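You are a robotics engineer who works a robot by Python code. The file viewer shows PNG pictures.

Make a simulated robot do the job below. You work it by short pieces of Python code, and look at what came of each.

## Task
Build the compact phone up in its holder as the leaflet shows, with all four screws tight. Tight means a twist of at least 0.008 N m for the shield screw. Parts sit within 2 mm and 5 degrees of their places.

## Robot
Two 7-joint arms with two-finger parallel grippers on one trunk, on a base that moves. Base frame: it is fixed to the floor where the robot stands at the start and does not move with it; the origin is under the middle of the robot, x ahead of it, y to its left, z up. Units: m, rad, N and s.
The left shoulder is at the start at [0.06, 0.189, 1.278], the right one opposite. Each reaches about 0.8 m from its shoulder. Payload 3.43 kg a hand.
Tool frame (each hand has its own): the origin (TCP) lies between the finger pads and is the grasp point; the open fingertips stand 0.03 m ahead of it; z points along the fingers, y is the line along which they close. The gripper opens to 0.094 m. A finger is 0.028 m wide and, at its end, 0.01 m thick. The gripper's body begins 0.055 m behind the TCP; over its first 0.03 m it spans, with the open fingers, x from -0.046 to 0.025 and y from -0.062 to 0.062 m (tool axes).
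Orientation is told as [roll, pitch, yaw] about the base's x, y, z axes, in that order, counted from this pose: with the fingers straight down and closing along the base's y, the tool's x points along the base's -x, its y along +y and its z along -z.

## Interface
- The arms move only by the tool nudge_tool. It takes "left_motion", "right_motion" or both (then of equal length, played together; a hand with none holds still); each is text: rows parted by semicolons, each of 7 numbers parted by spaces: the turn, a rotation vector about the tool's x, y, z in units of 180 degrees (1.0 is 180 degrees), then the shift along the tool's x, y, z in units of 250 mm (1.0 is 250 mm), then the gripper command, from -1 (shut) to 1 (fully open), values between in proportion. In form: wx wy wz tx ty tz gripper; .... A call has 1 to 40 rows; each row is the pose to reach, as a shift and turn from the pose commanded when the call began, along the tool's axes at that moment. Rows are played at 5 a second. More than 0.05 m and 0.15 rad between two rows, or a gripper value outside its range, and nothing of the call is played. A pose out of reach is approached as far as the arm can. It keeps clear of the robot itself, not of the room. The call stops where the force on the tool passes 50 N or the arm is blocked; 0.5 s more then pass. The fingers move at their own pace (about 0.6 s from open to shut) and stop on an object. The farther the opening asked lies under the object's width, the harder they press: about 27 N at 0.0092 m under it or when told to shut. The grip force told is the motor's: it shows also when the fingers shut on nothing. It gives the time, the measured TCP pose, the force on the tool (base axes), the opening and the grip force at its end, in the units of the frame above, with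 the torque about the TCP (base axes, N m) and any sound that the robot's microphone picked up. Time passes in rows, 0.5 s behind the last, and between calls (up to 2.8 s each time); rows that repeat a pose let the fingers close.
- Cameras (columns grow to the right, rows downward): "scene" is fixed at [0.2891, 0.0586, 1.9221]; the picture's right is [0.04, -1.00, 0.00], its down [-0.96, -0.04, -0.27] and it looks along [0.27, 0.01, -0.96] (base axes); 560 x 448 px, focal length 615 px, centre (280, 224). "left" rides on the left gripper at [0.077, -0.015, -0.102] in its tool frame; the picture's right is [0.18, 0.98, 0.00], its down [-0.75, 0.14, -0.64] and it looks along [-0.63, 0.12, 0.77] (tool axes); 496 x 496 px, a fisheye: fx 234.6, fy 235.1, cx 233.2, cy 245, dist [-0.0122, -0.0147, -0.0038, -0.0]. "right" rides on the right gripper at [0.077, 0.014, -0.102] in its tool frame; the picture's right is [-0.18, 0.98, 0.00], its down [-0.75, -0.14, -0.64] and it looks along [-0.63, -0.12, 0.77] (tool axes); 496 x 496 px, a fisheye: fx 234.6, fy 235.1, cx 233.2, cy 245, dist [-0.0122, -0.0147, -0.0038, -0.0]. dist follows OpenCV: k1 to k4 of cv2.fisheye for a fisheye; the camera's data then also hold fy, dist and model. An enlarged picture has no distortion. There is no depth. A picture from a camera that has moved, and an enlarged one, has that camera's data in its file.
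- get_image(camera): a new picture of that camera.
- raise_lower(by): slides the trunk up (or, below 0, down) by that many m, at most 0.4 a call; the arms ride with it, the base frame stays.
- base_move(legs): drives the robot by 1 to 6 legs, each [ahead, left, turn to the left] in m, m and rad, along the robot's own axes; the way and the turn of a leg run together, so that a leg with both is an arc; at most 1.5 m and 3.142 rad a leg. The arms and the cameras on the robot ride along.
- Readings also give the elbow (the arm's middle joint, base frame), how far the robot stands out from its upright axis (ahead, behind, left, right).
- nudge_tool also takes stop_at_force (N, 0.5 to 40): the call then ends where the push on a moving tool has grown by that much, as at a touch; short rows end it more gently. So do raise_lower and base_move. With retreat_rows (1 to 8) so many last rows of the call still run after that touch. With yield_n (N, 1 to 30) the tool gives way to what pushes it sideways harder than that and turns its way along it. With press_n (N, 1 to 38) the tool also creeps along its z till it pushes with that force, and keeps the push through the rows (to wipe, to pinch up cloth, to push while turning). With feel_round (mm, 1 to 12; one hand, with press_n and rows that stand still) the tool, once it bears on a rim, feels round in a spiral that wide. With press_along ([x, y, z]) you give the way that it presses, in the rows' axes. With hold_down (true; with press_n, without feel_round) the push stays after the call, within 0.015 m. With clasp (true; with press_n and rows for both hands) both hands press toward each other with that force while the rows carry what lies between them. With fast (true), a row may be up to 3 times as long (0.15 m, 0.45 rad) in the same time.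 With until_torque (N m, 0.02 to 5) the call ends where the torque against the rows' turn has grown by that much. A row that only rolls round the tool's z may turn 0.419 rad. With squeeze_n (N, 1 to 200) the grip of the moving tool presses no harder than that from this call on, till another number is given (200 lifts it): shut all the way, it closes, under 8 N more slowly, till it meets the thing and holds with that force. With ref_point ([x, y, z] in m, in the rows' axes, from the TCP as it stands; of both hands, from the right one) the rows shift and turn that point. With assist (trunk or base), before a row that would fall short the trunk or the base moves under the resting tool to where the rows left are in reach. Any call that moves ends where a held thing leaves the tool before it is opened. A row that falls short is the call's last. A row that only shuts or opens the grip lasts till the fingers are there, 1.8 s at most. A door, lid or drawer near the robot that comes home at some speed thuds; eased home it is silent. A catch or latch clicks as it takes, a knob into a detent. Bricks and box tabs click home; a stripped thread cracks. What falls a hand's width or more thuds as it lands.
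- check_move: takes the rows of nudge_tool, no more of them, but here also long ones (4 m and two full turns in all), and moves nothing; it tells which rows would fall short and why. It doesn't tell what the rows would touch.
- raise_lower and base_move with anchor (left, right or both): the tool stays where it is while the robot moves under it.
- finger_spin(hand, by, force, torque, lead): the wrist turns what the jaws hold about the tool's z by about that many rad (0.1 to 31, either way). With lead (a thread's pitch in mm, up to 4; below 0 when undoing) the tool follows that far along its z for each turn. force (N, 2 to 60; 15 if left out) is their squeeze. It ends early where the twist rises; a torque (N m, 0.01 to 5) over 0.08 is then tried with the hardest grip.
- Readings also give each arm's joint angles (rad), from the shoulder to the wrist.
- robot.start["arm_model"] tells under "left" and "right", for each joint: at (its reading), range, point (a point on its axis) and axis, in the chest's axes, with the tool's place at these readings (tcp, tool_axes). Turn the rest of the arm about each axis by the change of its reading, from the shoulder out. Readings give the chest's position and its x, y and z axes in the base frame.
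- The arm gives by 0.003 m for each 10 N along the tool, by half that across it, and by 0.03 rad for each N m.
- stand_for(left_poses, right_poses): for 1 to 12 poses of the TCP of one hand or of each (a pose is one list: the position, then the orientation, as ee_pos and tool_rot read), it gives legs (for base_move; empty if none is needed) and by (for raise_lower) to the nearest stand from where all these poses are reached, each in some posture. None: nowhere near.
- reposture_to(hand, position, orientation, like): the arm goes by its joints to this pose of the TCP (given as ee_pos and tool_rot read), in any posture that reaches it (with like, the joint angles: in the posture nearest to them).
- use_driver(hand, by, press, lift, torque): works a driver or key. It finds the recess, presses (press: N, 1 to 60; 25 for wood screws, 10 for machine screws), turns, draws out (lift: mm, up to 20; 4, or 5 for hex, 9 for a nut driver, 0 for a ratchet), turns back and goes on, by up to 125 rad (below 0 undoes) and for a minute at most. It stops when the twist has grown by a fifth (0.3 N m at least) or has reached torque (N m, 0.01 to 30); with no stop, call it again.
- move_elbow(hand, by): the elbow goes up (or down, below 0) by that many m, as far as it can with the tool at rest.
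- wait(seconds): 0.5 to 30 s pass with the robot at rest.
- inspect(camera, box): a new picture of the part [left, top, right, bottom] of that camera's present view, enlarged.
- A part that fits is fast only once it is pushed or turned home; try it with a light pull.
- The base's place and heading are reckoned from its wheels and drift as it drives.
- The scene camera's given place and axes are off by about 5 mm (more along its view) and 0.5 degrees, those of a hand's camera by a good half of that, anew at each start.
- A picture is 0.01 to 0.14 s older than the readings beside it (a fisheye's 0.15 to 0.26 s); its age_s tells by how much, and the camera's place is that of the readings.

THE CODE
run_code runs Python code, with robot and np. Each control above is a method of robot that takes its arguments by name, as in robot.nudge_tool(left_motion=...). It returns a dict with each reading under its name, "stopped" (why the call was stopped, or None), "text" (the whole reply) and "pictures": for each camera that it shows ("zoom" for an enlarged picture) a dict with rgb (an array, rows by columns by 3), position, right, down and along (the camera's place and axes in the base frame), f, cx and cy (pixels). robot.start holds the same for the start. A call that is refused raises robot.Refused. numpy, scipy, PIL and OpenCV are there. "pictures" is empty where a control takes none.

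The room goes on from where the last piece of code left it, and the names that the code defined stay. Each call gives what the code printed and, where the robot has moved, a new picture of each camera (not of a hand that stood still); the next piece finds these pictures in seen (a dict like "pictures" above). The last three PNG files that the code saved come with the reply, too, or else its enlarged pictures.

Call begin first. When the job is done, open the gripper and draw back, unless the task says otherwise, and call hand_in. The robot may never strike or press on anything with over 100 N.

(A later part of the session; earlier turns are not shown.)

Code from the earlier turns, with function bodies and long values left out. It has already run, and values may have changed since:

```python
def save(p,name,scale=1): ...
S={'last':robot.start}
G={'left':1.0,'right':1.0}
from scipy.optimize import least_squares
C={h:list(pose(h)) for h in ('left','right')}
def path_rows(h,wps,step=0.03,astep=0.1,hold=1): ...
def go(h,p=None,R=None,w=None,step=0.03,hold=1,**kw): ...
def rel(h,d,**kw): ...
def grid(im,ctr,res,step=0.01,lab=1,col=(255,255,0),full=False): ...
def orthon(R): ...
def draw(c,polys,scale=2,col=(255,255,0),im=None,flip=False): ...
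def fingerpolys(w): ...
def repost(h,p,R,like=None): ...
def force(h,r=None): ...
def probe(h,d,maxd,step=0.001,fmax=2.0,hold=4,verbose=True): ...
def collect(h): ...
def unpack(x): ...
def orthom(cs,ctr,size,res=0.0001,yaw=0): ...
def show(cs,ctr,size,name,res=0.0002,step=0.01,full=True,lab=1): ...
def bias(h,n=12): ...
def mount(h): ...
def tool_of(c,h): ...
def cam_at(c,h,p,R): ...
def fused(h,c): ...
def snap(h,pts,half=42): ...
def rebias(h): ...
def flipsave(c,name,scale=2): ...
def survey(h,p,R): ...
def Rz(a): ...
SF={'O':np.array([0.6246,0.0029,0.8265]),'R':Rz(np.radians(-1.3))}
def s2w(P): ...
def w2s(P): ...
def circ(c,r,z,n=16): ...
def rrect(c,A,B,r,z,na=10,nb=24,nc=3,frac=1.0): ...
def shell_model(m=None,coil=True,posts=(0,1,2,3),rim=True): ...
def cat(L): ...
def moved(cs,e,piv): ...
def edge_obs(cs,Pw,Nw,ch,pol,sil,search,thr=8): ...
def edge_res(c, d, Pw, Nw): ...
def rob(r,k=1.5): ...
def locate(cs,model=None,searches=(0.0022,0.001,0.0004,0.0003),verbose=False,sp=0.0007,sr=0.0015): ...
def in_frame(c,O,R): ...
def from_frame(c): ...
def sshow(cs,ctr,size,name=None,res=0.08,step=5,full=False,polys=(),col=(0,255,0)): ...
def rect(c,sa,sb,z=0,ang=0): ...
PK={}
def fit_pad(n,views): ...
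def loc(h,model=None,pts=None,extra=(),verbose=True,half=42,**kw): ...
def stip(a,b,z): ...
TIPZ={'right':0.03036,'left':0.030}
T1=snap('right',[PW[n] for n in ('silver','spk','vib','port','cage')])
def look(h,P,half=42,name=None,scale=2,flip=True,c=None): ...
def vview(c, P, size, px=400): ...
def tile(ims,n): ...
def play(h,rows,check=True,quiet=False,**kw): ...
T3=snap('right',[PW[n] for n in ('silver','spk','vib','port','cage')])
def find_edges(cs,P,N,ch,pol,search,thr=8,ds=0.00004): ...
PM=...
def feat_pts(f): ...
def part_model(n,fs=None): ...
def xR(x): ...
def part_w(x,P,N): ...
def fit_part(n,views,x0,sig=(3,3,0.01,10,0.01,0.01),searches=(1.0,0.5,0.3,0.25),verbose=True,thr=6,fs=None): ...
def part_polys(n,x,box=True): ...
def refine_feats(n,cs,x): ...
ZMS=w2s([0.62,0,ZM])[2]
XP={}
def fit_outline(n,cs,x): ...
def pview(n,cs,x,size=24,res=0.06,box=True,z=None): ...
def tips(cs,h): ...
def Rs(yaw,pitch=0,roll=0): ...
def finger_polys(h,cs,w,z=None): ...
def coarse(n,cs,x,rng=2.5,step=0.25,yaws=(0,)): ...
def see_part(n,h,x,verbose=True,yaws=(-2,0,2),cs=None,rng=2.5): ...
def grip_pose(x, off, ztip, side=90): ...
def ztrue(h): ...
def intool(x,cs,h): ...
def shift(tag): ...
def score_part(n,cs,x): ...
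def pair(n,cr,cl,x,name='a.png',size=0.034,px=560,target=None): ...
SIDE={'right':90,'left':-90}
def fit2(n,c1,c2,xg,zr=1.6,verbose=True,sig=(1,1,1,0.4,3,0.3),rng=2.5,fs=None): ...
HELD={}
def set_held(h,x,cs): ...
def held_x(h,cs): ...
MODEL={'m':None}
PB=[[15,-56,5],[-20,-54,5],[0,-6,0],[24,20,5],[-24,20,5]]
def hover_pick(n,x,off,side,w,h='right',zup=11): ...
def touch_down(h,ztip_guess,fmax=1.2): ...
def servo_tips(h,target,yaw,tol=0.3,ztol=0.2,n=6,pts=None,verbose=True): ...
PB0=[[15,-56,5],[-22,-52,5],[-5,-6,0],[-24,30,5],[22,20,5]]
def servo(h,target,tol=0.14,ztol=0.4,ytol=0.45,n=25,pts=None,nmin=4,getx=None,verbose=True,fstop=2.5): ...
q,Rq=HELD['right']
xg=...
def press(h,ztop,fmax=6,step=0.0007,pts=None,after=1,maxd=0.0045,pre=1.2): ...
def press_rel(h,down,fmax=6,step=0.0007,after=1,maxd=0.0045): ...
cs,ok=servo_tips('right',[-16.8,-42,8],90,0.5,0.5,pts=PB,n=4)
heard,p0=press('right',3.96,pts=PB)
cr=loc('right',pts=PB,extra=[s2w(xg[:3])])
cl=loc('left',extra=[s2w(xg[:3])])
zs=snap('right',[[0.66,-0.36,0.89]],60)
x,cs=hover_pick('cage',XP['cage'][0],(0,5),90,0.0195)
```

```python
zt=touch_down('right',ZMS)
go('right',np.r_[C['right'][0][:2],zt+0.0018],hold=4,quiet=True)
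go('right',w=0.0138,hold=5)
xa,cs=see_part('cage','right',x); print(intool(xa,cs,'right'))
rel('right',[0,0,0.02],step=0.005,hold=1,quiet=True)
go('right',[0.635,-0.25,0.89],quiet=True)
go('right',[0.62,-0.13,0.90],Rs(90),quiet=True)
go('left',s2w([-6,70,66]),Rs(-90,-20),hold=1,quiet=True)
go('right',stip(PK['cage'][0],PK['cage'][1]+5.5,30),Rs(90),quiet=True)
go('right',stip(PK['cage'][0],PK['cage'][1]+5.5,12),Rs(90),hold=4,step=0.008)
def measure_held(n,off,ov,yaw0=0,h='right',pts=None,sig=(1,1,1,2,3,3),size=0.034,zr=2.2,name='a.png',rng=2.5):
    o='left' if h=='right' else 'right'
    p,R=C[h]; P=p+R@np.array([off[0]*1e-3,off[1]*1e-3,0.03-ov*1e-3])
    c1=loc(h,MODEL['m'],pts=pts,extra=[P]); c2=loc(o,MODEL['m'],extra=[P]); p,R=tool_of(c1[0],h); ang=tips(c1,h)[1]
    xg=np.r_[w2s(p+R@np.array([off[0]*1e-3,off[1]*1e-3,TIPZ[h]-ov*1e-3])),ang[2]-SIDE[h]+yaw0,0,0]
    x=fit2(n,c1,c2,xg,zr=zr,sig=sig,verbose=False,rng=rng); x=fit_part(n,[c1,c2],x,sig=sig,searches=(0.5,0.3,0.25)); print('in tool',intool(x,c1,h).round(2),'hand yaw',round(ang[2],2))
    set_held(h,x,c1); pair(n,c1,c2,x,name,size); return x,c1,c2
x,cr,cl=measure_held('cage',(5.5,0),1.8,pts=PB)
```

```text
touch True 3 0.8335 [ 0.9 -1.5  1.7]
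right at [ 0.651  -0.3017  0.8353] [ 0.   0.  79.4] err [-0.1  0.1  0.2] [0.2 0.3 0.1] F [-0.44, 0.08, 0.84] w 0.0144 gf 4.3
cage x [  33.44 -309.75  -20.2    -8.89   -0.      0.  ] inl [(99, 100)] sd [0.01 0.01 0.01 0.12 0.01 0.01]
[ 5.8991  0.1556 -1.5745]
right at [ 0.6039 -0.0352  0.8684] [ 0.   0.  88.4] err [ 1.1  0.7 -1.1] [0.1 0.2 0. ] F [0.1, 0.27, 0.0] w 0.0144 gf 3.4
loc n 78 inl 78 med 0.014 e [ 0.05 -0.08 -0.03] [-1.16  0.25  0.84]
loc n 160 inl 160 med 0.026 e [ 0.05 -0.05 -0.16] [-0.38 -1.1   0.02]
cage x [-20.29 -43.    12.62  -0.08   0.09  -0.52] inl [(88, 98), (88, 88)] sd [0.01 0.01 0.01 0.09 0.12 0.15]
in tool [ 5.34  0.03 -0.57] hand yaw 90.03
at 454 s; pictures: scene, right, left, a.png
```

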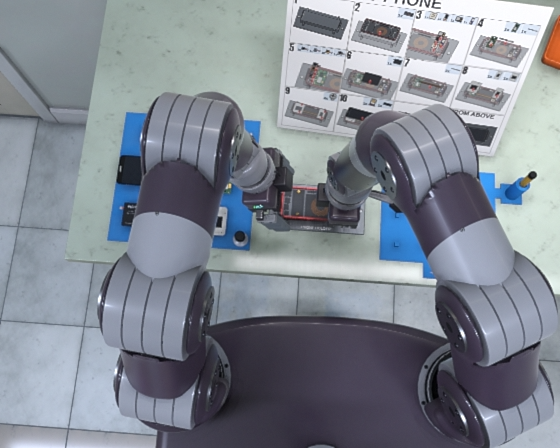

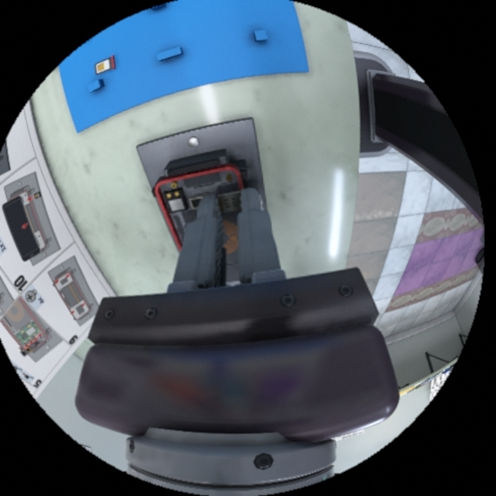

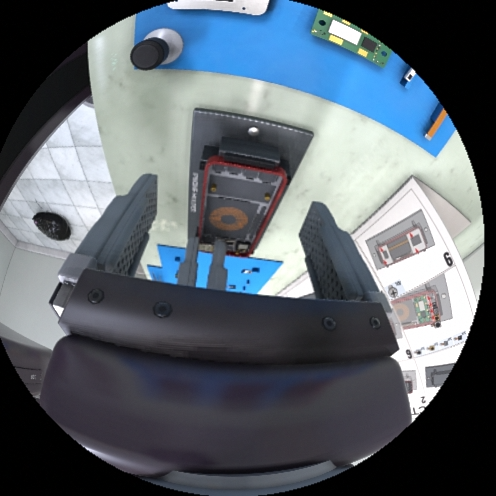

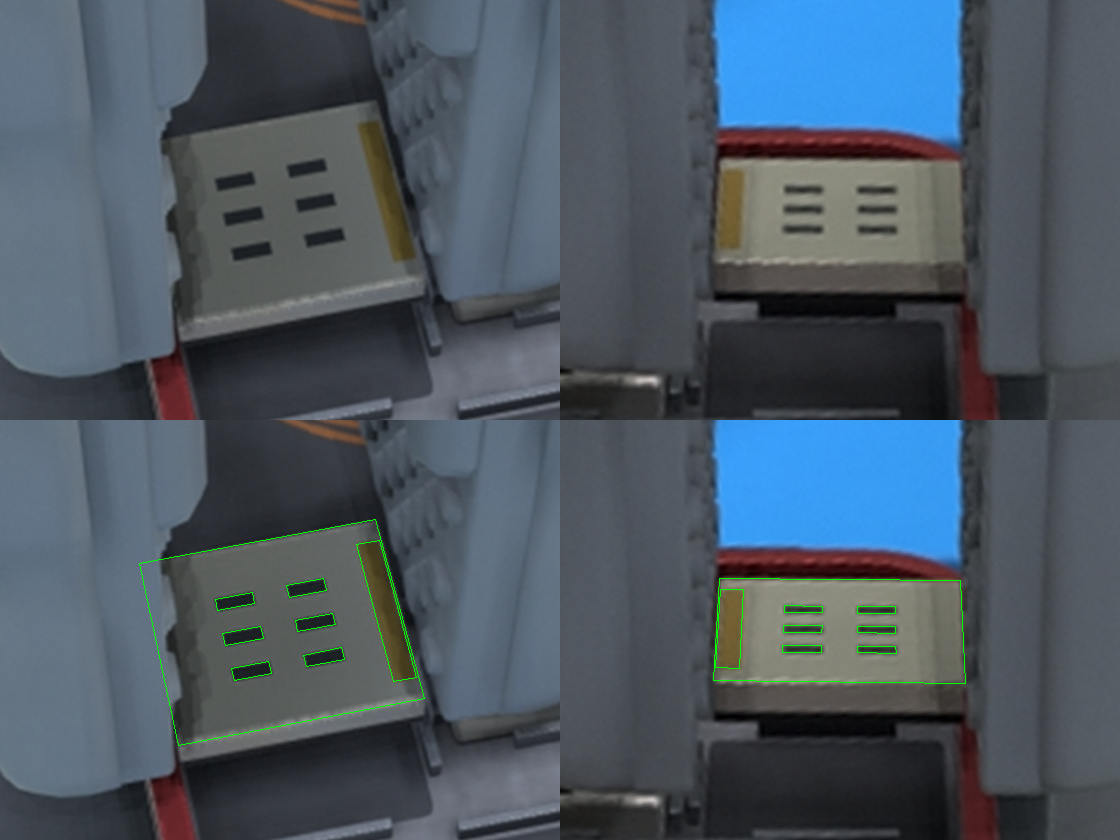

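```python
PM['cage']['h']=2.5
def check_placed(n,ztop,h='right',pts=None,up=(0,0),size=0.034,name='a.png',w=0.05,tgt=None,rng=1.2):
    o='left' if h=='right' else 'right'
    tgt=PK[n][:2] if tgt is None else tgt
    xg=np.r_[tgt,ztop,0,0,0]
    c1=loc(h,MODEL['m'],pts=pts,extra=[s2w(xg[:3])],verbose=False); c2=loc(o,MODEL['m'],extra=[s2w(xg[:3])],verbose=False)
    x=fit2(n,c1,c2,xg,zr=1.5,rng=rng,sig=(1,1,1,3,6,6),verbose=False); x=fit_part(n,[c1,c2],x,sig=(1,1,1,3,6,6),searches=(0.5,0.3,0.25)); print('off',(x[:2]-tgt).round(2))
    if name: pair(n,c1,c2,x,name,size)
    else: save(np.zeros((8,8,3),np.uint8),'a.png')
    return x,c1,c2
tg=[PK['cage'][0]-0.1,PK['cage'][1]]
x,cs,ok=servo('right',[*tg,0.57+9.0,0],pts=PB[:4],tol=0.4,n=6,nmin=4)
x,cs,ok=servo('right',[*tg,0.57+6.95,0],pts=PB[:4])
cr=loc('right',pts=PB,extra=[s2w(x[:3])]); xs=fit_part('cage',[cr],held_x('right',cr),searches=(0.4,0.3)); ok=ok and np.abs(xs[:2]-tg).max()<0.22
if ok:
    go('right',w=0.018,hold=4)
    rel('right',[0,0,0.012],step=0.005,hold=1,quiet=True); go('right',w=0.04,hold=4,quiet=True)
    x,cr,cl=check_placed('cage',2.5,pts=PB)
```

```text
servo True tries 4 last err [0.3  0.35 0.24 0.05] sd [0.18 0.27 0.29 0.01] tips z 8.77 F [-0.1   0.1  -0.09]
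servo False tries 25 last err [-0.06 -0.19 -0.11  0.07] sd [0.35 0.31 0.24 0.12] tips z 7.06 F [ 0.08 -0.26 -0.22]
loc n 76 inl 76 med 0.014 e [0.13 0.07 0.16] [-0.66  0.73  1.35]
cage x [-19.4  -44.67   7.65  -0.11   0.08  -0.35] inl [(85, 98)] sd [0.01 0.01 0.01 0.12 0.01 0.01]
at 494 s; pictures: scene, right, 1669_zoom.png, 1670_zoom.png, 1671_zoom.png
```

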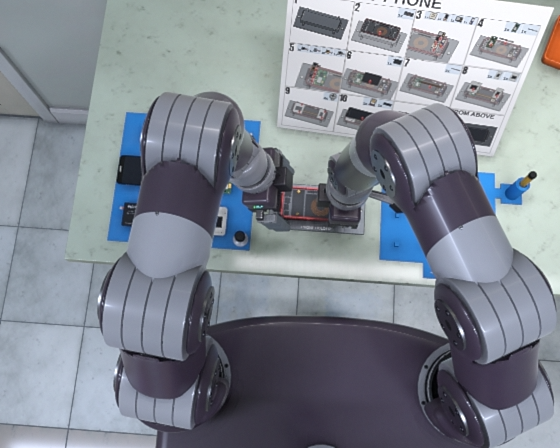

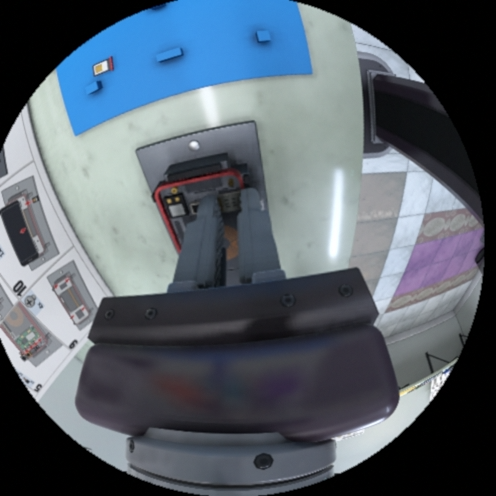

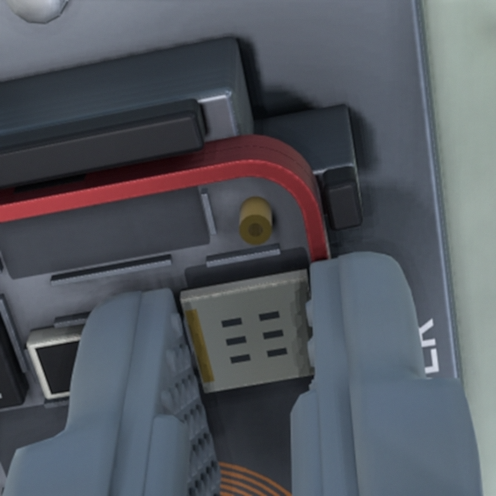

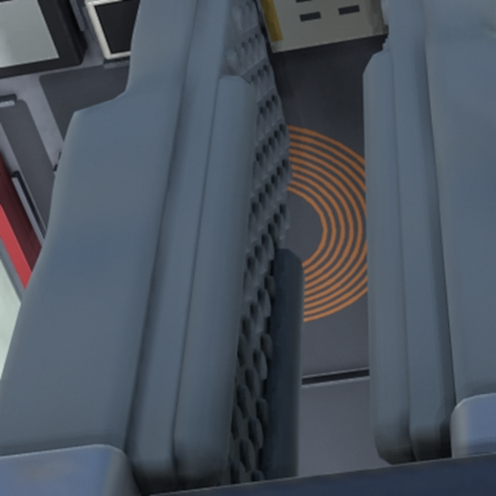

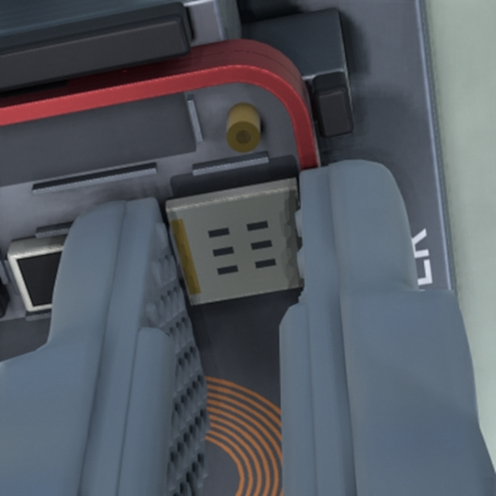

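```python
go('right',w=0.018,hold=4)
rel('right',[0,0,0.012],step=0.005,hold=1,quiet=True); go('right',w=0.04,hold=4,quiet=True)
x,cr,cl=check_placed('cage',2.5,pts=PB)
```

```text
right at [ 0.6049 -0.0367  0.8626] [ 0.   0.  88.6] err [ 0.9  0.1 -0. ] [ 0.1  0.2 -0.3] F [-0.11, -0.3, 0.11] w 0.0181 gf 0.1
cage x [-19.48 -44.52   2.87   0.09   0.09  -0.07] inl [(107, 109), (88, 89)] sd [0.01 0.01 0.01 0.09 0.15 0.19]
off [-0.12  0.3 ]
at 498 s; pictures: scene, right, a.png
```

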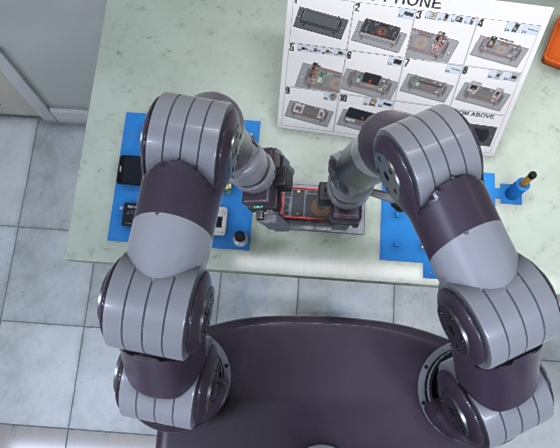

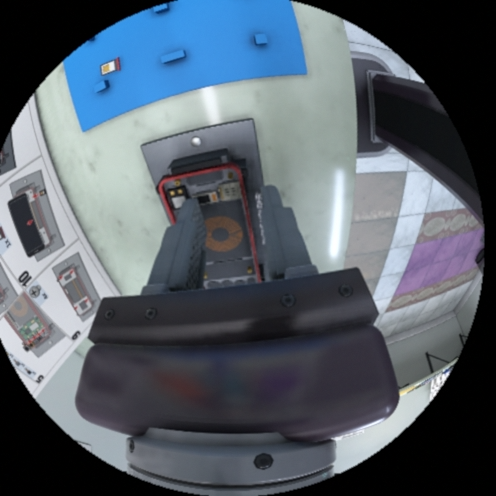

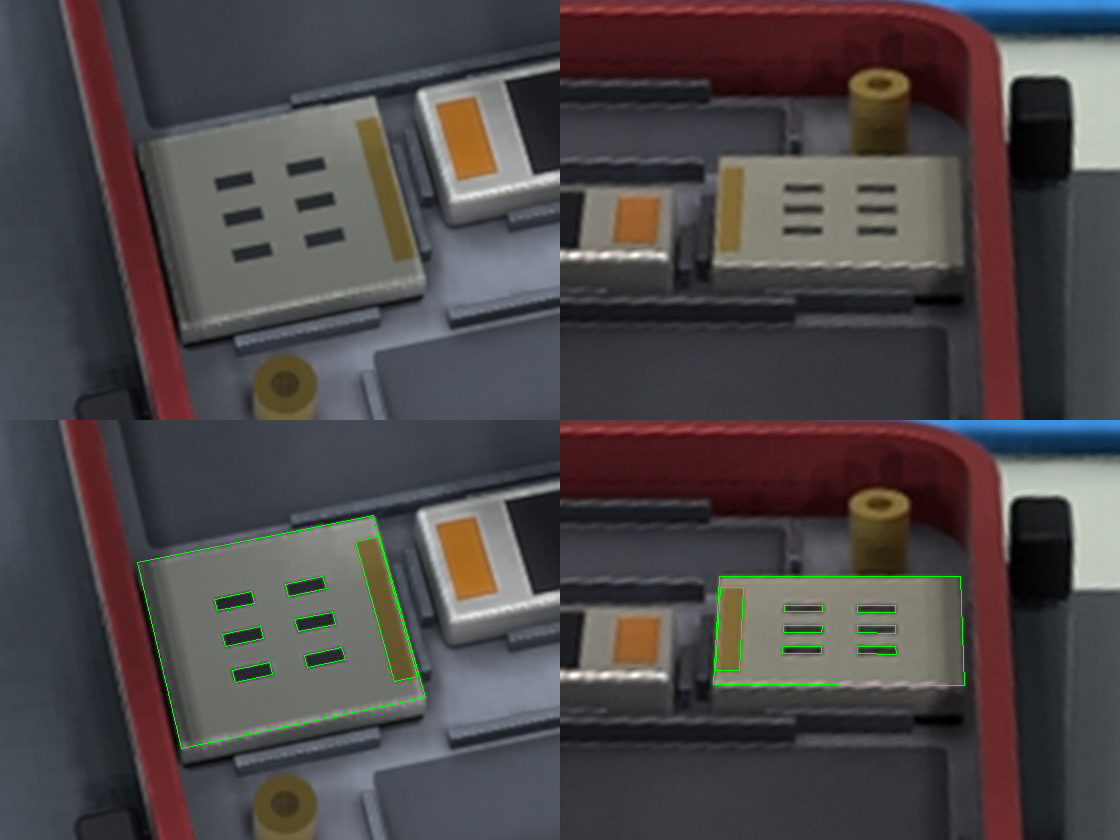

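```python
go('right',stip(16,-39,18),Rs(90),w=0.06,quiet=True)
cs,ok=servo_tips('right',[16,-39,8],90,0.5,0.5,pts=PB,n=4,verbose=False)
heard,p0=press('right',2.87,pts=PB)
go('right',p0+[0,0,0.012],hold=1,quiet=True); go('right',stip(-6,-42,22),hold=4,quiet=True)
x,cr,cl=check_placed('cage',2.87,pts=PB,name=None)
x,cr,cl=check_placed('vib',3.3,pts=PB,name=None)
go('right',[0.62,-0.13,0.90],Rs(88),w=0.03,quiet=True)
go('right',[0.615,-0.22,0.88],Rs(88),quiet=True)
x,cs=hover_pick('port',XP['port'][0],(0,3),90,0.029)
sshow(cs,x[:3],(64,60),'a.png',res=0.09,polys=part_polys('port',x)+finger_polys('right',cs,0.029,x[2]))
```

```text
NOTE ['heard: snap']
press [(4.3, 0.0), (5.0, 0.3), (5.7, 1.6), (6.4, 2.3)] heard True F [ 0.25 -0.53  2.04]
cage x [-19.48 -44.66   2.87   0.11  -0.14  -0.32] inl [(101, 106), (95, 96)] sd [0.01 0.01 0.01 0.09 0.12 0.15]
off [-0.11  0.16]
vib x [ -0.26 -42.59   3.33  -0.26   2.06  -0.94] inl [(40, 40), (29, 29)] sd [0.01 0.01 0.02 0.15 0.36 0.2 ]
off [-0.03  0.  ]
port x [  -0.7  -277.4   -22.1    -3.96    0.      0.  ] inl [(22, 23)] sd [0.02 0.02 0.01 0.16 0.01 0.01]
(array([  -0.3592, -271.9167,  -13.7568]), array([ 0.1004, -0.0204, 88.7895]))
correction [-0.14 -2.49] -2.75
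port x [  -0.73 -277.16  -22.1    -1.8     0.     -0.  ] inl [(13, 16)] sd [0.02 0.03 0.01 0.18 0.01 0.01]
[ 3.1832 -0.1785  7.6809]
at 514 s; pictures: scene, right, a.png
```

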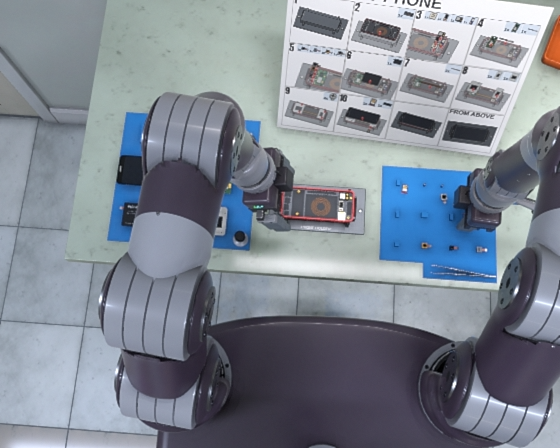

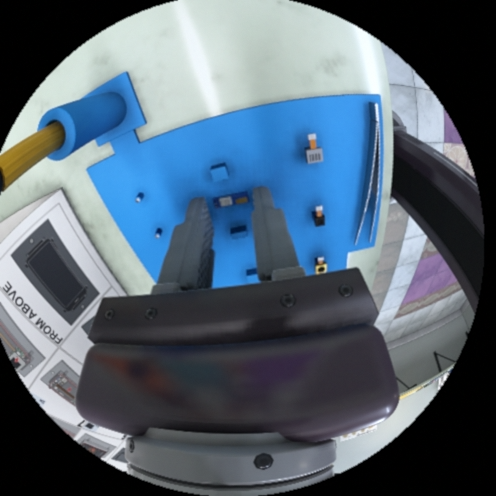

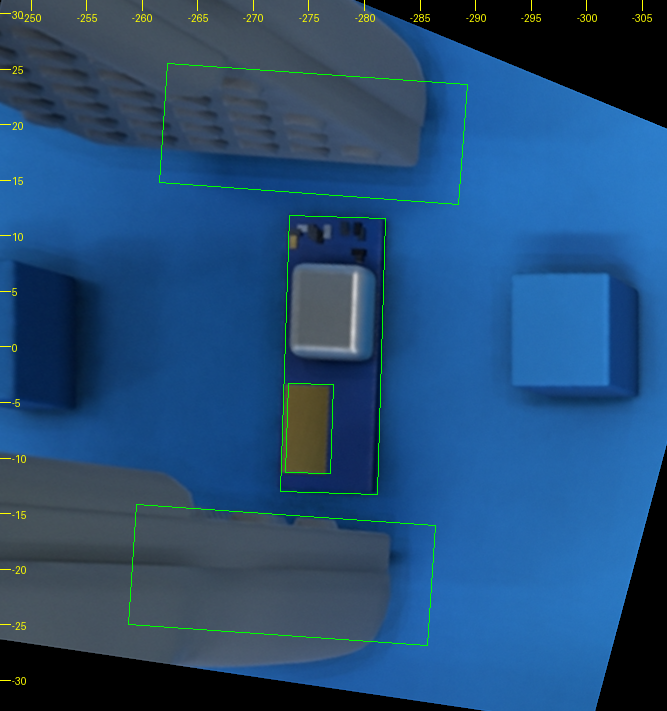

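```python
xp3=fit_part('port',[T3],XP['port'][0]); xp1=fit_part('port',[T1],coarse('port',T1,xp3,1.5))
ims=[]
for cs_,x_ in ((T3,xp3),(T1,xp1),(cs,x)):
    R=xR(x_); c2=[in_frame(in_frame(c,SF['O'],SF['R']),x_[:3]*1e-3,R) for c in cs_]; print(c2[0]['position']*1e3)
    ims.append(grid(orthom(c2,[0.003,0,0.0027],(0.022,0.016),0.00004),[0.003,0,0.0027],0.00004,0.001,lab=2))
save(np.hstack(ims),'a.png')
```

```text
port x [   0.02 -275.74  -22.1    -1.37    0.      0.  ] inl [(37, 41)] sd [0.02 0.01 0.01 0.11 0.01 0.01]
port x [  -0.11 -275.71  -22.1    -1.65    0.      0.  ] inl [(37, 40)] sd [0.01 0.01 0.01 0.11 0.01 0.01]
[  1.889   33.5497 179.3379]
[ -0.4089  12.6169 173.9848]
[-19.1306 -75.9097 141.095 ]
at 514 s; pictures: a.png
```

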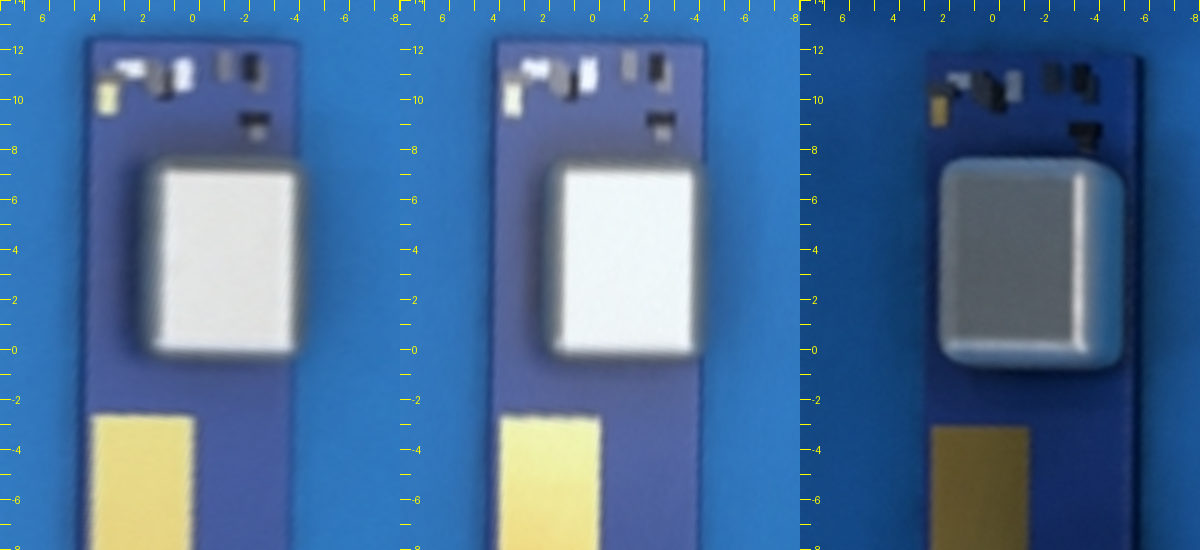

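```python
PM['port']['f']=[['r',0,0,24.9,8.7,-0.05,'any',0,1],['r',-6.7,1.87,8.01,4.07,0.05,'gold',-1,0],['r',3.5,-1.2,7.3,5.2,3.4,'any',0,0]]
x[3]=-1.6
t,ang=tips(cs,'right'); q=x[:3]+xR(x)@[3.5,5,0]; dd=q[:2]-t[:2]
go('right',C['right'][0]+SF['R']@np.r_[dd,0]*1e-3,Rz(np.radians(x[3]+90-ang[2]))@C['right'][1],w=0.0125,hold=4)
xa,cs=see_part('port','right',x,yaws=(0,),rng=1.5); print(intool(xa,cs,'right'))
go('right',np.r_[C['right'][0][:2],stip(0,0,ZMS+4)[2]],step=0.004,hold=3,quiet=True)
o,hit=probe('right',[0,0,-1],0.0045,step=0.0007,fmax=1.0,verbose=False); zt=o[-1][0][2]+o[-1][2][2]*0.0003; print(hit,zt,o[-1][2])
go('right',np.r_[C['right'][0][:2],zt+0.0011],hold=4,quiet=True)
go('right',w=0.0072,hold=5)
rel('right',[0,0,0.02],step=0.005,hold=4,quiet=True)
cs=snap('right',[C['right'][0]-[0,0,0.03]]); save(vview(cs,C['right'][0]-[0,0,0.03],0.045,700),'a.png')
```

```text
right at [ 0.6203 -0.2699  0.8423] [ 0.   0.  86.8] err [-0.4  1.5  0.3] [-0.1  0.3  0.1] F [-0.2, 0.11, 0.07] w 0.013 gf 0.0
port x [  -1.45 -277.08  -22.1    -1.63    0.     -0.  ] inl [(14, 18)] sd [0.02 0.04 0.01 0.39 0.01 0.01]
[4.7334 3.7806 8.1245]
True 0.833912 [-1.15  0.22  2.04]
right at [ 0.6203 -0.2699  0.835 ] [ 0.   0.  86.8] err [-1.7  1.5  0.2] [0.2 0.2 0.1] F [-0.19, 0.06, -0.07] w 0.0074 gf 21.4
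at 529 s; pictures: scene, right, a.png
```

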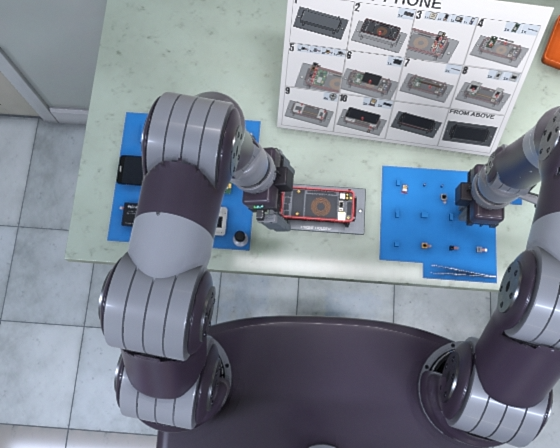

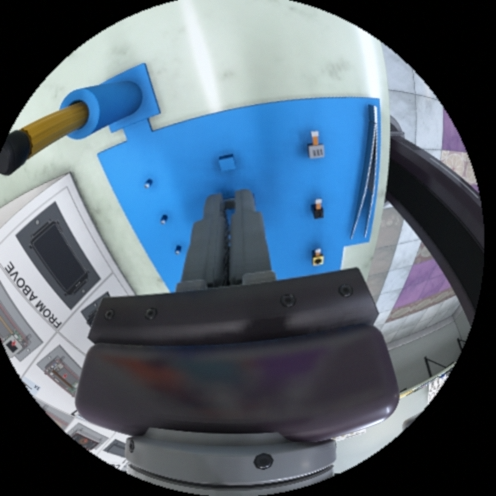

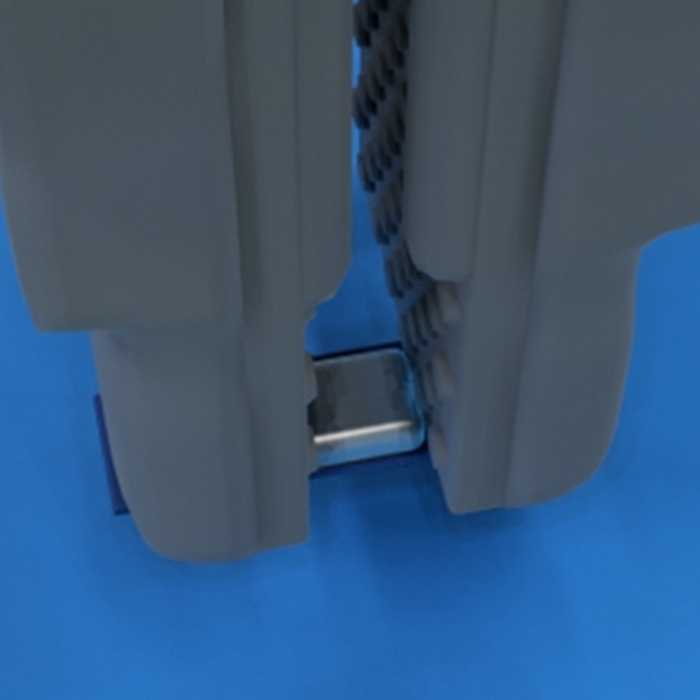

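```python
go('right',hold=5,squeeze_n=4)
go('right',[0.62,-0.22,0.89],quiet=True)
go('right',[0.62,-0.13,0.90],Rs(90),quiet=True)
go('left',s2w([13,70,66]),Rs(-90,-20),hold=1,quiet=True)
go('right',stip(PK['port'][0]+3.5,PK['port'][1]+5,30),Rs(90),quiet=True)
go('right',stip(PK['port'][0]+3.5,PK['port'][1]+5,12),Rs(90),hold=4,step=0.008)
PBP=[[15,-58,5],[-20,-56,5],[24,-15,5],[-24,-15,5]]
x,cr,cl=measure_held('port',(4.7,3.5),-1.0,pts=PBP,sig=(1,1,1,0.5,1,1),zr=1.5,rng=1.2)
```

```text
right at [ 0.6203 -0.2699  0.855 ] [ 0.   0.  86.8] err [-0.9  0.  -0.3] [0.2 0.2 0.1] F [-0.07, 0.09, 0.33] w 0.0074 gf 21.2
right at [ 0.6229 -0.0495  0.8684] [ 0.   0.  88.4] err [ 0.6 -0.1  0.2] [ 0.1  0.2 -0.1] F [-0.1, 0.11, -0.04] w 0.0074 gf 21.1
loc n 66 inl 66 med 0.009 e [-0.   -0.05 -0.03] [-1.16  1.03  0.48]
loc n 167 inl 166 med 0.019 e [ 0.03 -0.08 -0.14] [-0.91 -0.51 -0.17]
port x [ -4.08 -55.72  10.85  -0.52  -2.03  -2.  ] inl [(22, 26), (9, 10)] sd [0.02 0.03 0.03 0.3  0.26 0.35]
in tool [4.14 2.86 1.33] hand yaw 89.89
at 536 s; pictures: scene, right, left, a.png
```

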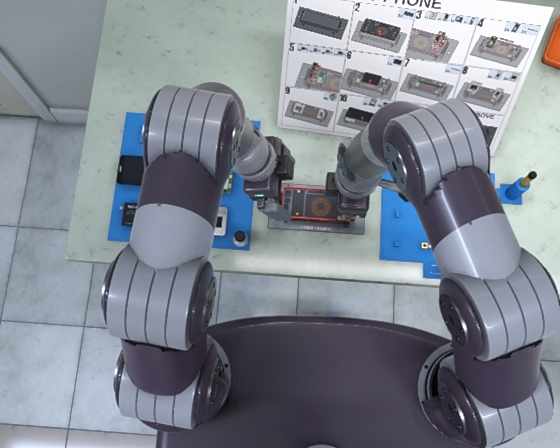

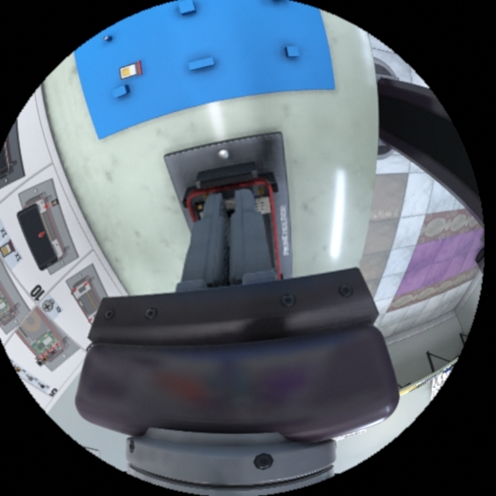

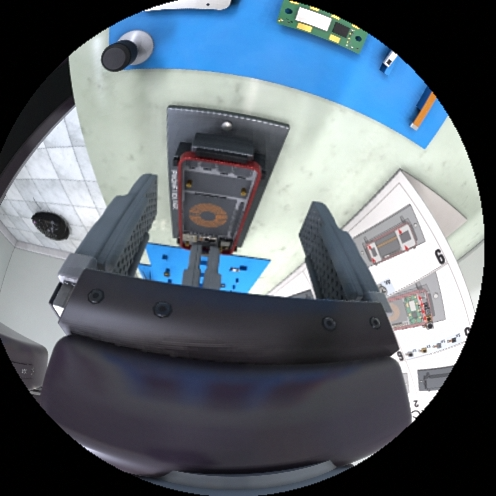

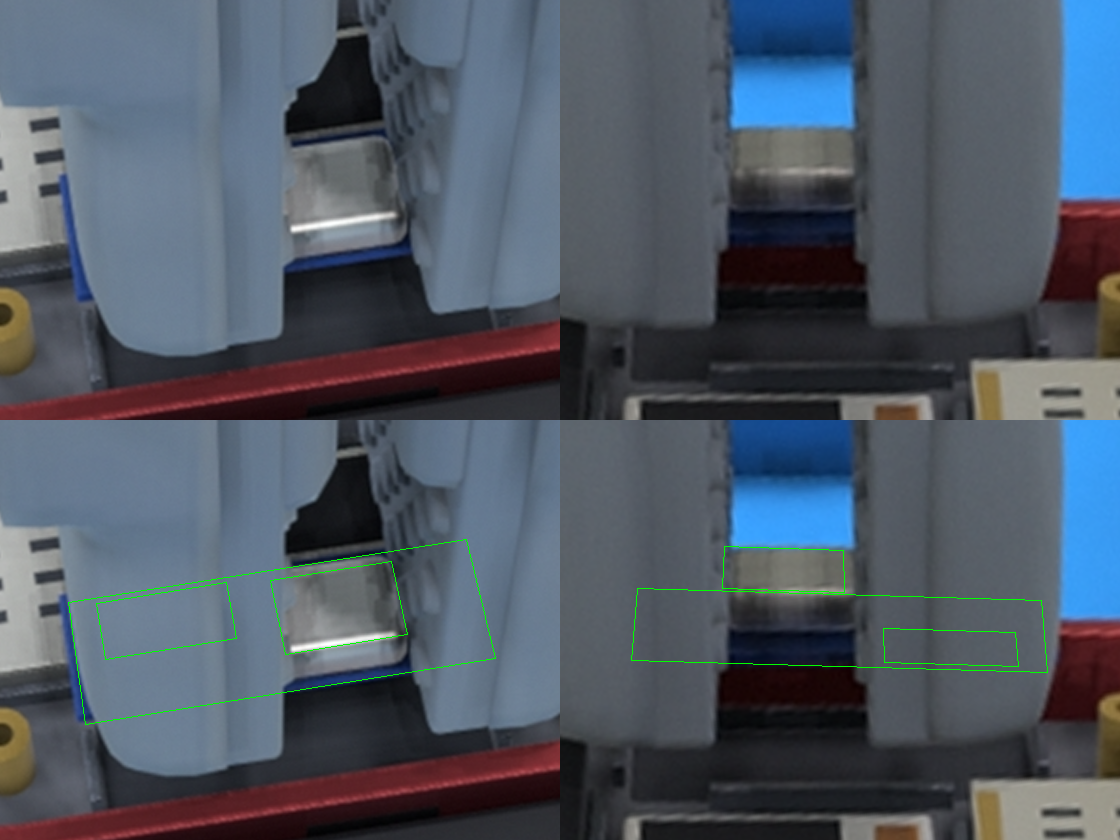

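```python
def fit_custom(model,views,x0,sig,searches=(0.9,0.5,0.3)):
    # model(x)-> list per view of (P,N,ch,pol) in part frame ; x[:6] pose, rest free
    x0=np.array(x0,float); x=x0.copy()
    for se in searches:
        ob=[]
        for cs,(P,N,ch,pol) in zip(views,model(x)):
            Pw,Nw=part_w(x,P,N); d,ok,_=find_edges(cs,Pw,Nw,ch,pol,se*1e-3,5); ob.append((d,ok))
        def res(x):
            o=[]
            for cs,(P,N,ch,pol),(d,ok) in zip(views,model(x),ob):
                Pw,Nw=part_w(x,P,N); o.append(edge_res(cs[0],d[ok],Pw[ok],Nw[ok]))
            return o
        s=least_squares(lambda x:np.r_[rob(np.concatenate(res(x))/(max(se/8,0.05)*1e-3)),(x-x0)/np.array(sig)],x); x=s.x
    print('x',x.round(2),'inl',[(int((abs(r)<1e-4).sum()),len(r)) for r in res(x)],'sd',np.sqrt(np.diag(np.linalg.inv(s.jac.T@s.jac))).round(2)); return x
def seg(p0,p1,n,ch,pol,k=8):
    P=np.linspace(p0,p1,k); return (P,np.tile(np.array(n,float),(k,1)),ch,pol,0)
def portm(x):
    t=x[6]
    return [cat([seg([2.5,4.35,0],[6,4.35,0],[0,1,0],'blue',-1),seg([1,-4.35,-t],[6.5,-4.35,-t],[0,-1,0],'blue',-1),seg([-12.45,-3.5,0],[-12.45,3.5,0],[-1,0,0],'blue',-1)])[:4],
            cat([seg([0.5,4.35,-t],[6.5,4.35,-t],[0,1,0],'blue',-1)])[:4]]
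x=fit_custom(portm,[cr,cl],[-4.55,-55.6,11.2,-0.1,0,0,0.8],[1,1,1,0.2,0.2,0.1,0.15]); print(intool(x,cr,'right'))
pair('port',cr,cl,x[:6]); xport=x.copy(); set_held('right',x[:6],cr)
```

```text
x [ -4.63 -55.3   10.84  -0.13  -0.02   0.     0.7 ] inl [(24, 24), (0, 0)] sd [0.02 0.42 0.71 0.17 0.2  0.1  0.1 ]
[3.7245 3.4095 1.3426]
at 536 s; pictures: a.png
```

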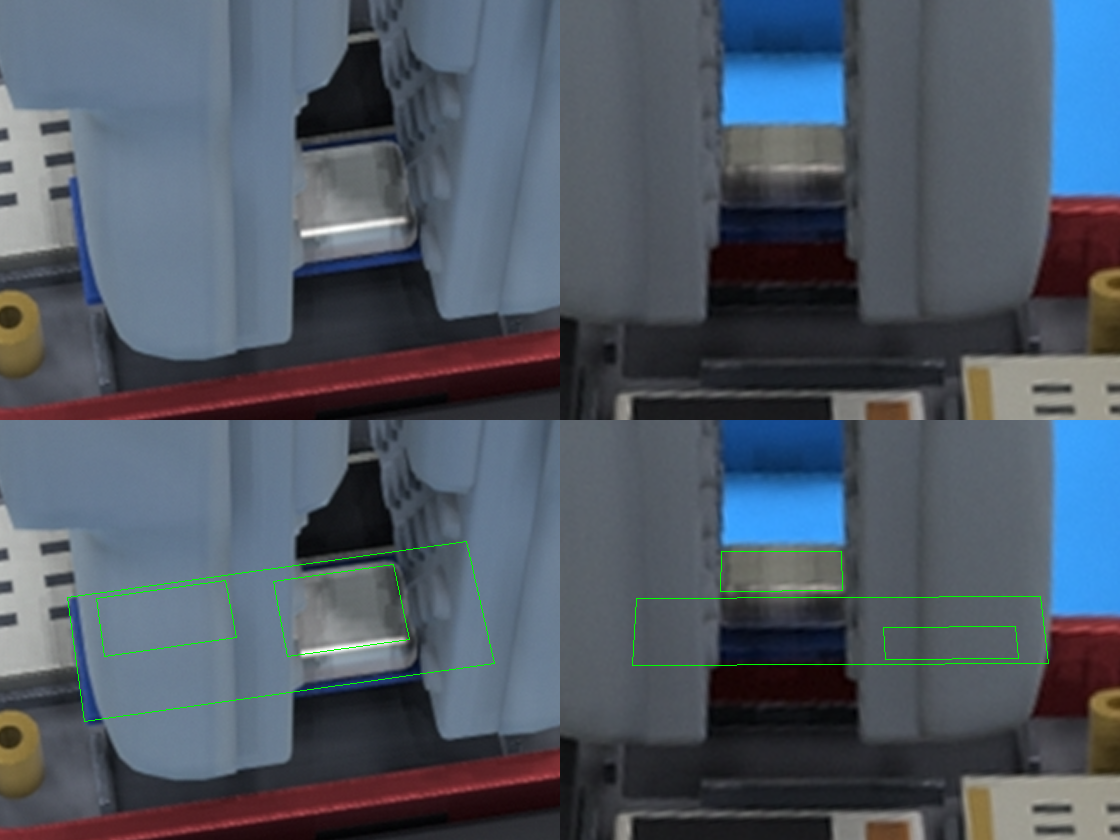

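```python
x=fit_custom(portm,[cr,cl],[-4.63,-55.65,11.4,-0.1,0,0,0.75],[1,1,1,0.2,0.2,0.1,0.15]); print(intool(x,cr,'right'))
set_held('right',x[:6],cr); ov=-intool(x,cr,'right')[2]
tg=PK['port'][:2]
x,cs,ok=servo('right',[*tg,ov+9.0,0],pts=PBP,tol=0.4,n=6,nmin=4)
x,cs,ok=servo('right',[*tg,ov+7.0,0],pts=PBP,tol=0.17,n=30)
cr=loc('right',pts=PBP,extra=[s2w(x[:3])]); cl=loc('left',extra=[s2w(x[:3])])
x=fit_custom(portm,[cr,cl],np.r_[held_x('right',cr),0.75],[1,1,1,0.2,0.2,0.1,0.1]); print(x[:2]-tg,ok)
pair('port',cr,cl,x[:6])
```

```text
x [ -4.63 -55.65  11.41  -0.14  -0.03   0.     0.62] inl [(24, 24), (6, 6)] sd [0.02 0.02 0.05 0.17 0.2  0.1  0.05]
[4.0651 3.4115 0.7769]
servo True tries 4 last err [ 0.38 -0.14 -0.13  0.18] sd [0.15 0.11 0.1  0.22] tips z 9.14 F [-0.19 -0.17  0.22]
servo True tries 4 last err [-0.14  0.12  0.22 -0.18] sd [0.17 0.13 0.12 0.02] tips z 6.78 F [-0.16 -0.04  0.36]
loc n 52 inl 51 med 0.013 e [0.05 0.02 0.12] [-0.28  0.29 -0.06]
loc n 167 inl 167 med 0.020 e [ 0.05 -0.05 -0.14] [-0.79 -0.49 -0.21]
x [ -3.35 -58.21   6.06   0.13  -0.01  -0.08   0.75] inl [(16, 16), (1, 1)] sd [0.02 0.06 0.09 0.18 0.2  0.1  0.1 ]
[ 0.1224 -0.0887] True
at 545 s; pictures: scene, right, a.png
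```

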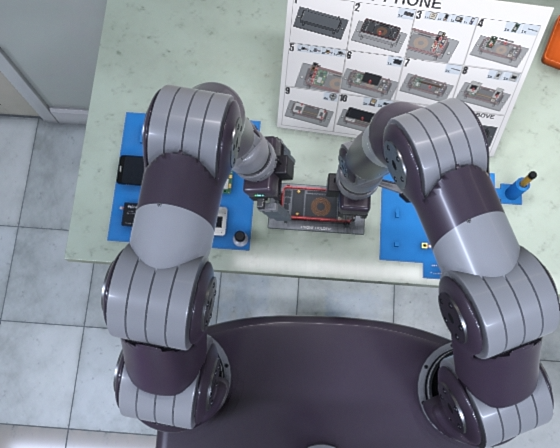

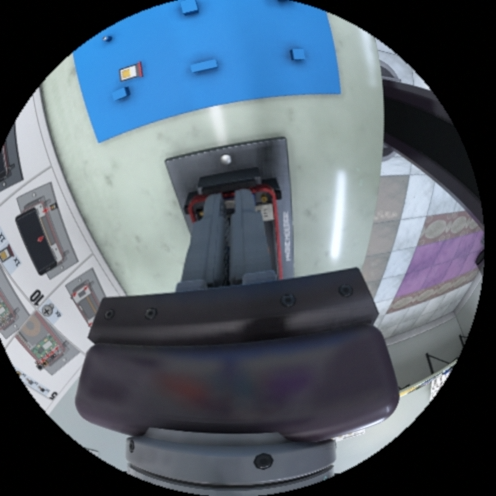

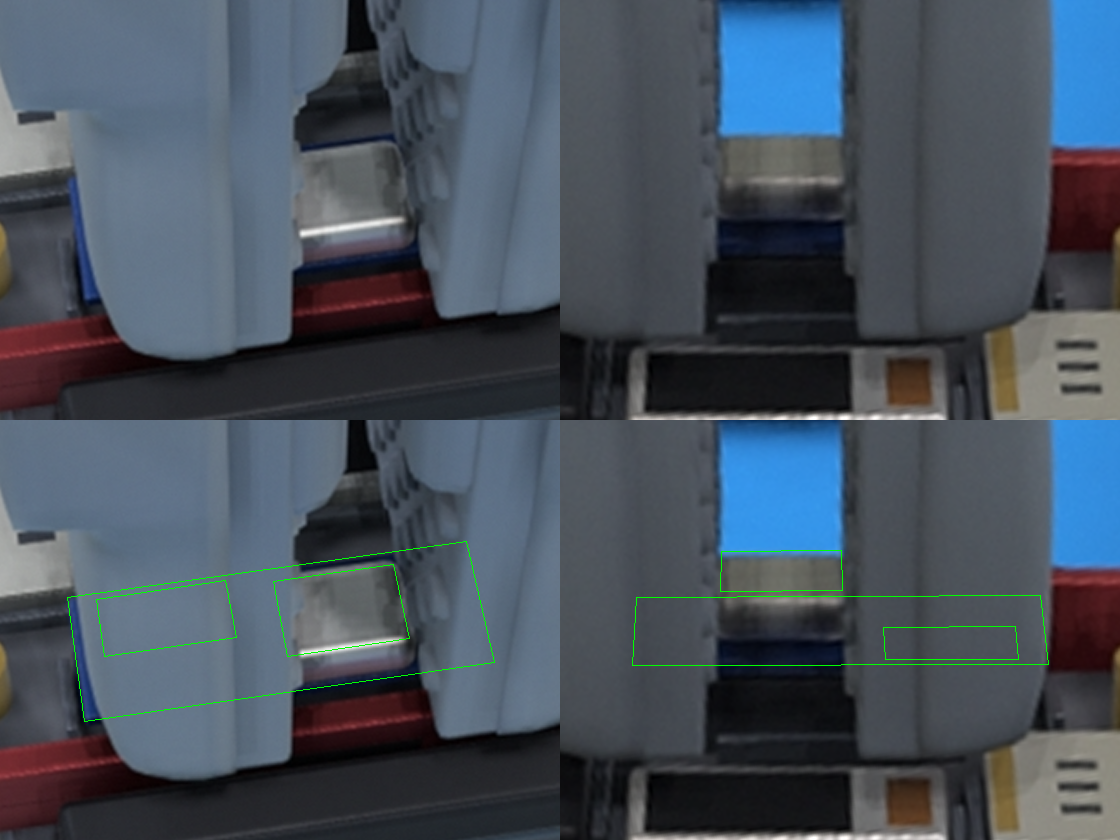

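```python
go('right',w=0.012,hold=5,squeeze_n=200)
rel('right',[0,0,0.012],step=0.005,hold=1,quiet=True); go('right',w=0.05,hold=4,quiet=True)
x,cr,cl=check_placed('port',0.8,pts=PB,size=0.04)
```

```text
right at [ 0.6241 -0.052   0.8631] [ 0.   0.  88.4] err [-0.4  0.9  1.3] [0.1 0.2 0.1] F [0.24, 0.33, -0.29] w 0.0123 gf 0.1
port x [ -3.57 -58.32   0.98  -0.51   2.03  -0.67] inl [(47, 55), (19, 19)] sd [0.01 0.01 0.02 0.11 0.2  0.16]
off [-0.09 -0.2 ]
at 549 s; pictures: scene, right, a.png
```

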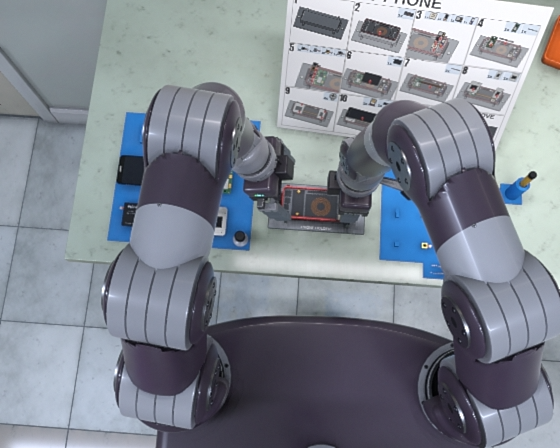

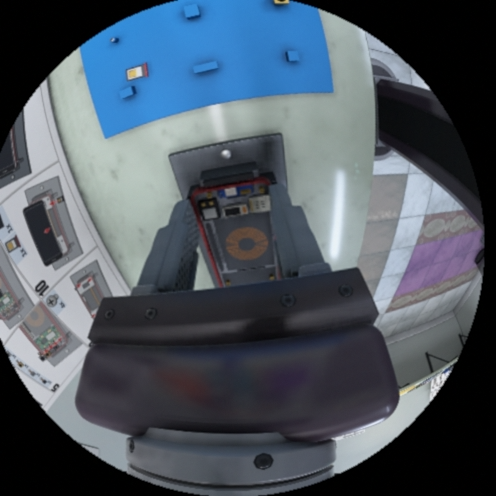

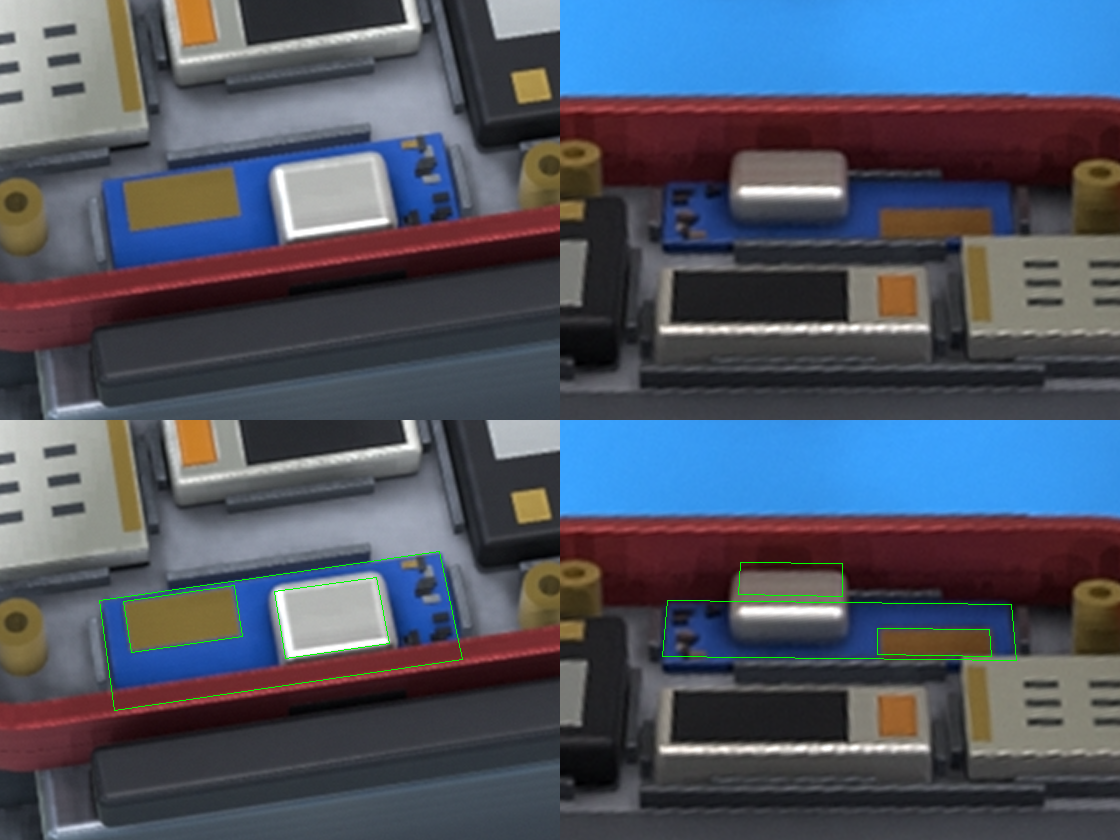

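```python
def point_to(h,q,target,R,tol=0.5,n=4,pts=None,verbose=False,step=0.01):
    q=np.array(q,float)*1e-3+[0,0,TIPZ[h]]
    go(h,s2w(target)-R@q,R,hold=4,quiet=True,step=step)
    for k in range(n):
        cs=loc(h,MODEL['m'],pts=pts,verbose=False); p,Rm=tool_of(cs[0],h); t=w2s(p+Rm@q); e=np.array(target)-t
        if verbose: print(' pt',t.round(2))
        if np.abs(e).max()<tol or k==n-1: break
        rel(h,SF['R']@e*1e-3*(1 if k==0 else 0.8),step=0.004,hold=4,quiet=True,check=False)
    print('point at',t.round(2)); return t
def press_at(h,q,ab,ztop,R,pts=None,w=None,fmax=6,hover=8.5,**kw):
    qq=np.array(q,float)*1e-3+[0,0,TIPZ[h]]
    go(h,s2w([ab[0],ab[1],hover+9])-R@qq,R,w=w,hold=1,quiet=True)
    t=point_to(h,q,[ab[0],ab[1],hover],R,pts=pts)
    heard,p0=press_rel(h,t[2]-ztop-1.0,fmax,**kw)
    go(h,p0+[0,0,0.012],hold=1,quiet=True,step=0.008); return heard
# +a finger of the right hand at yaw 90 is on the tool's -y side
press_at('right',(13.3,-35.4,0),(0,-61),3.9,Rs(90,-10),pts=PB,w=0.06)
go('right',stip(0,-45,22),Rs(90),hold=4,quiet=True)
x,cr,cl=check_placed('port',0.8,pts=PB,size=0.04,name=None)
```

```text
point at [  0.01 -60.82   8.84]
NOTE ['heard: snap']
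press [(3.9, -0.3), (4.6, -0.0), (5.3, 2.0), (6.0, 2.5)] heard True F [ 0.52 -0.38  2.49]
port x [ -3.52 -57.84   0.36  -0.72   1.41  -1.48] inl [(41, 44), (18, 18)] sd [0.01 0.01 0.03 0.13 0.21 0.24]
off [-0.04  0.28]
at 561 s; pictures: scene, right, a.png
```

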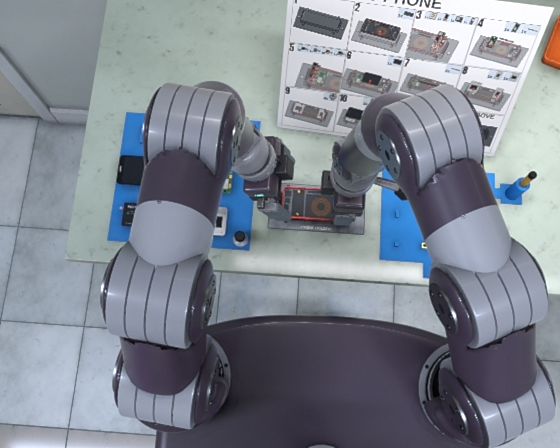

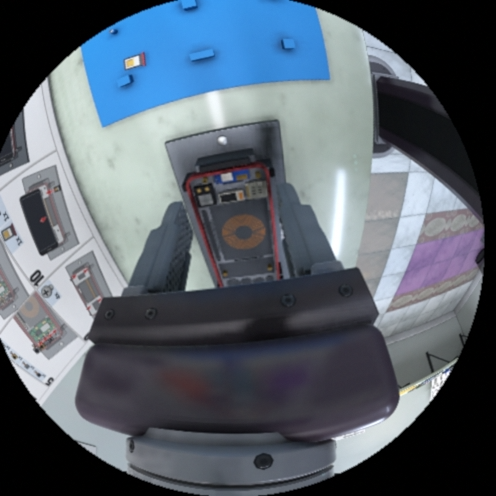

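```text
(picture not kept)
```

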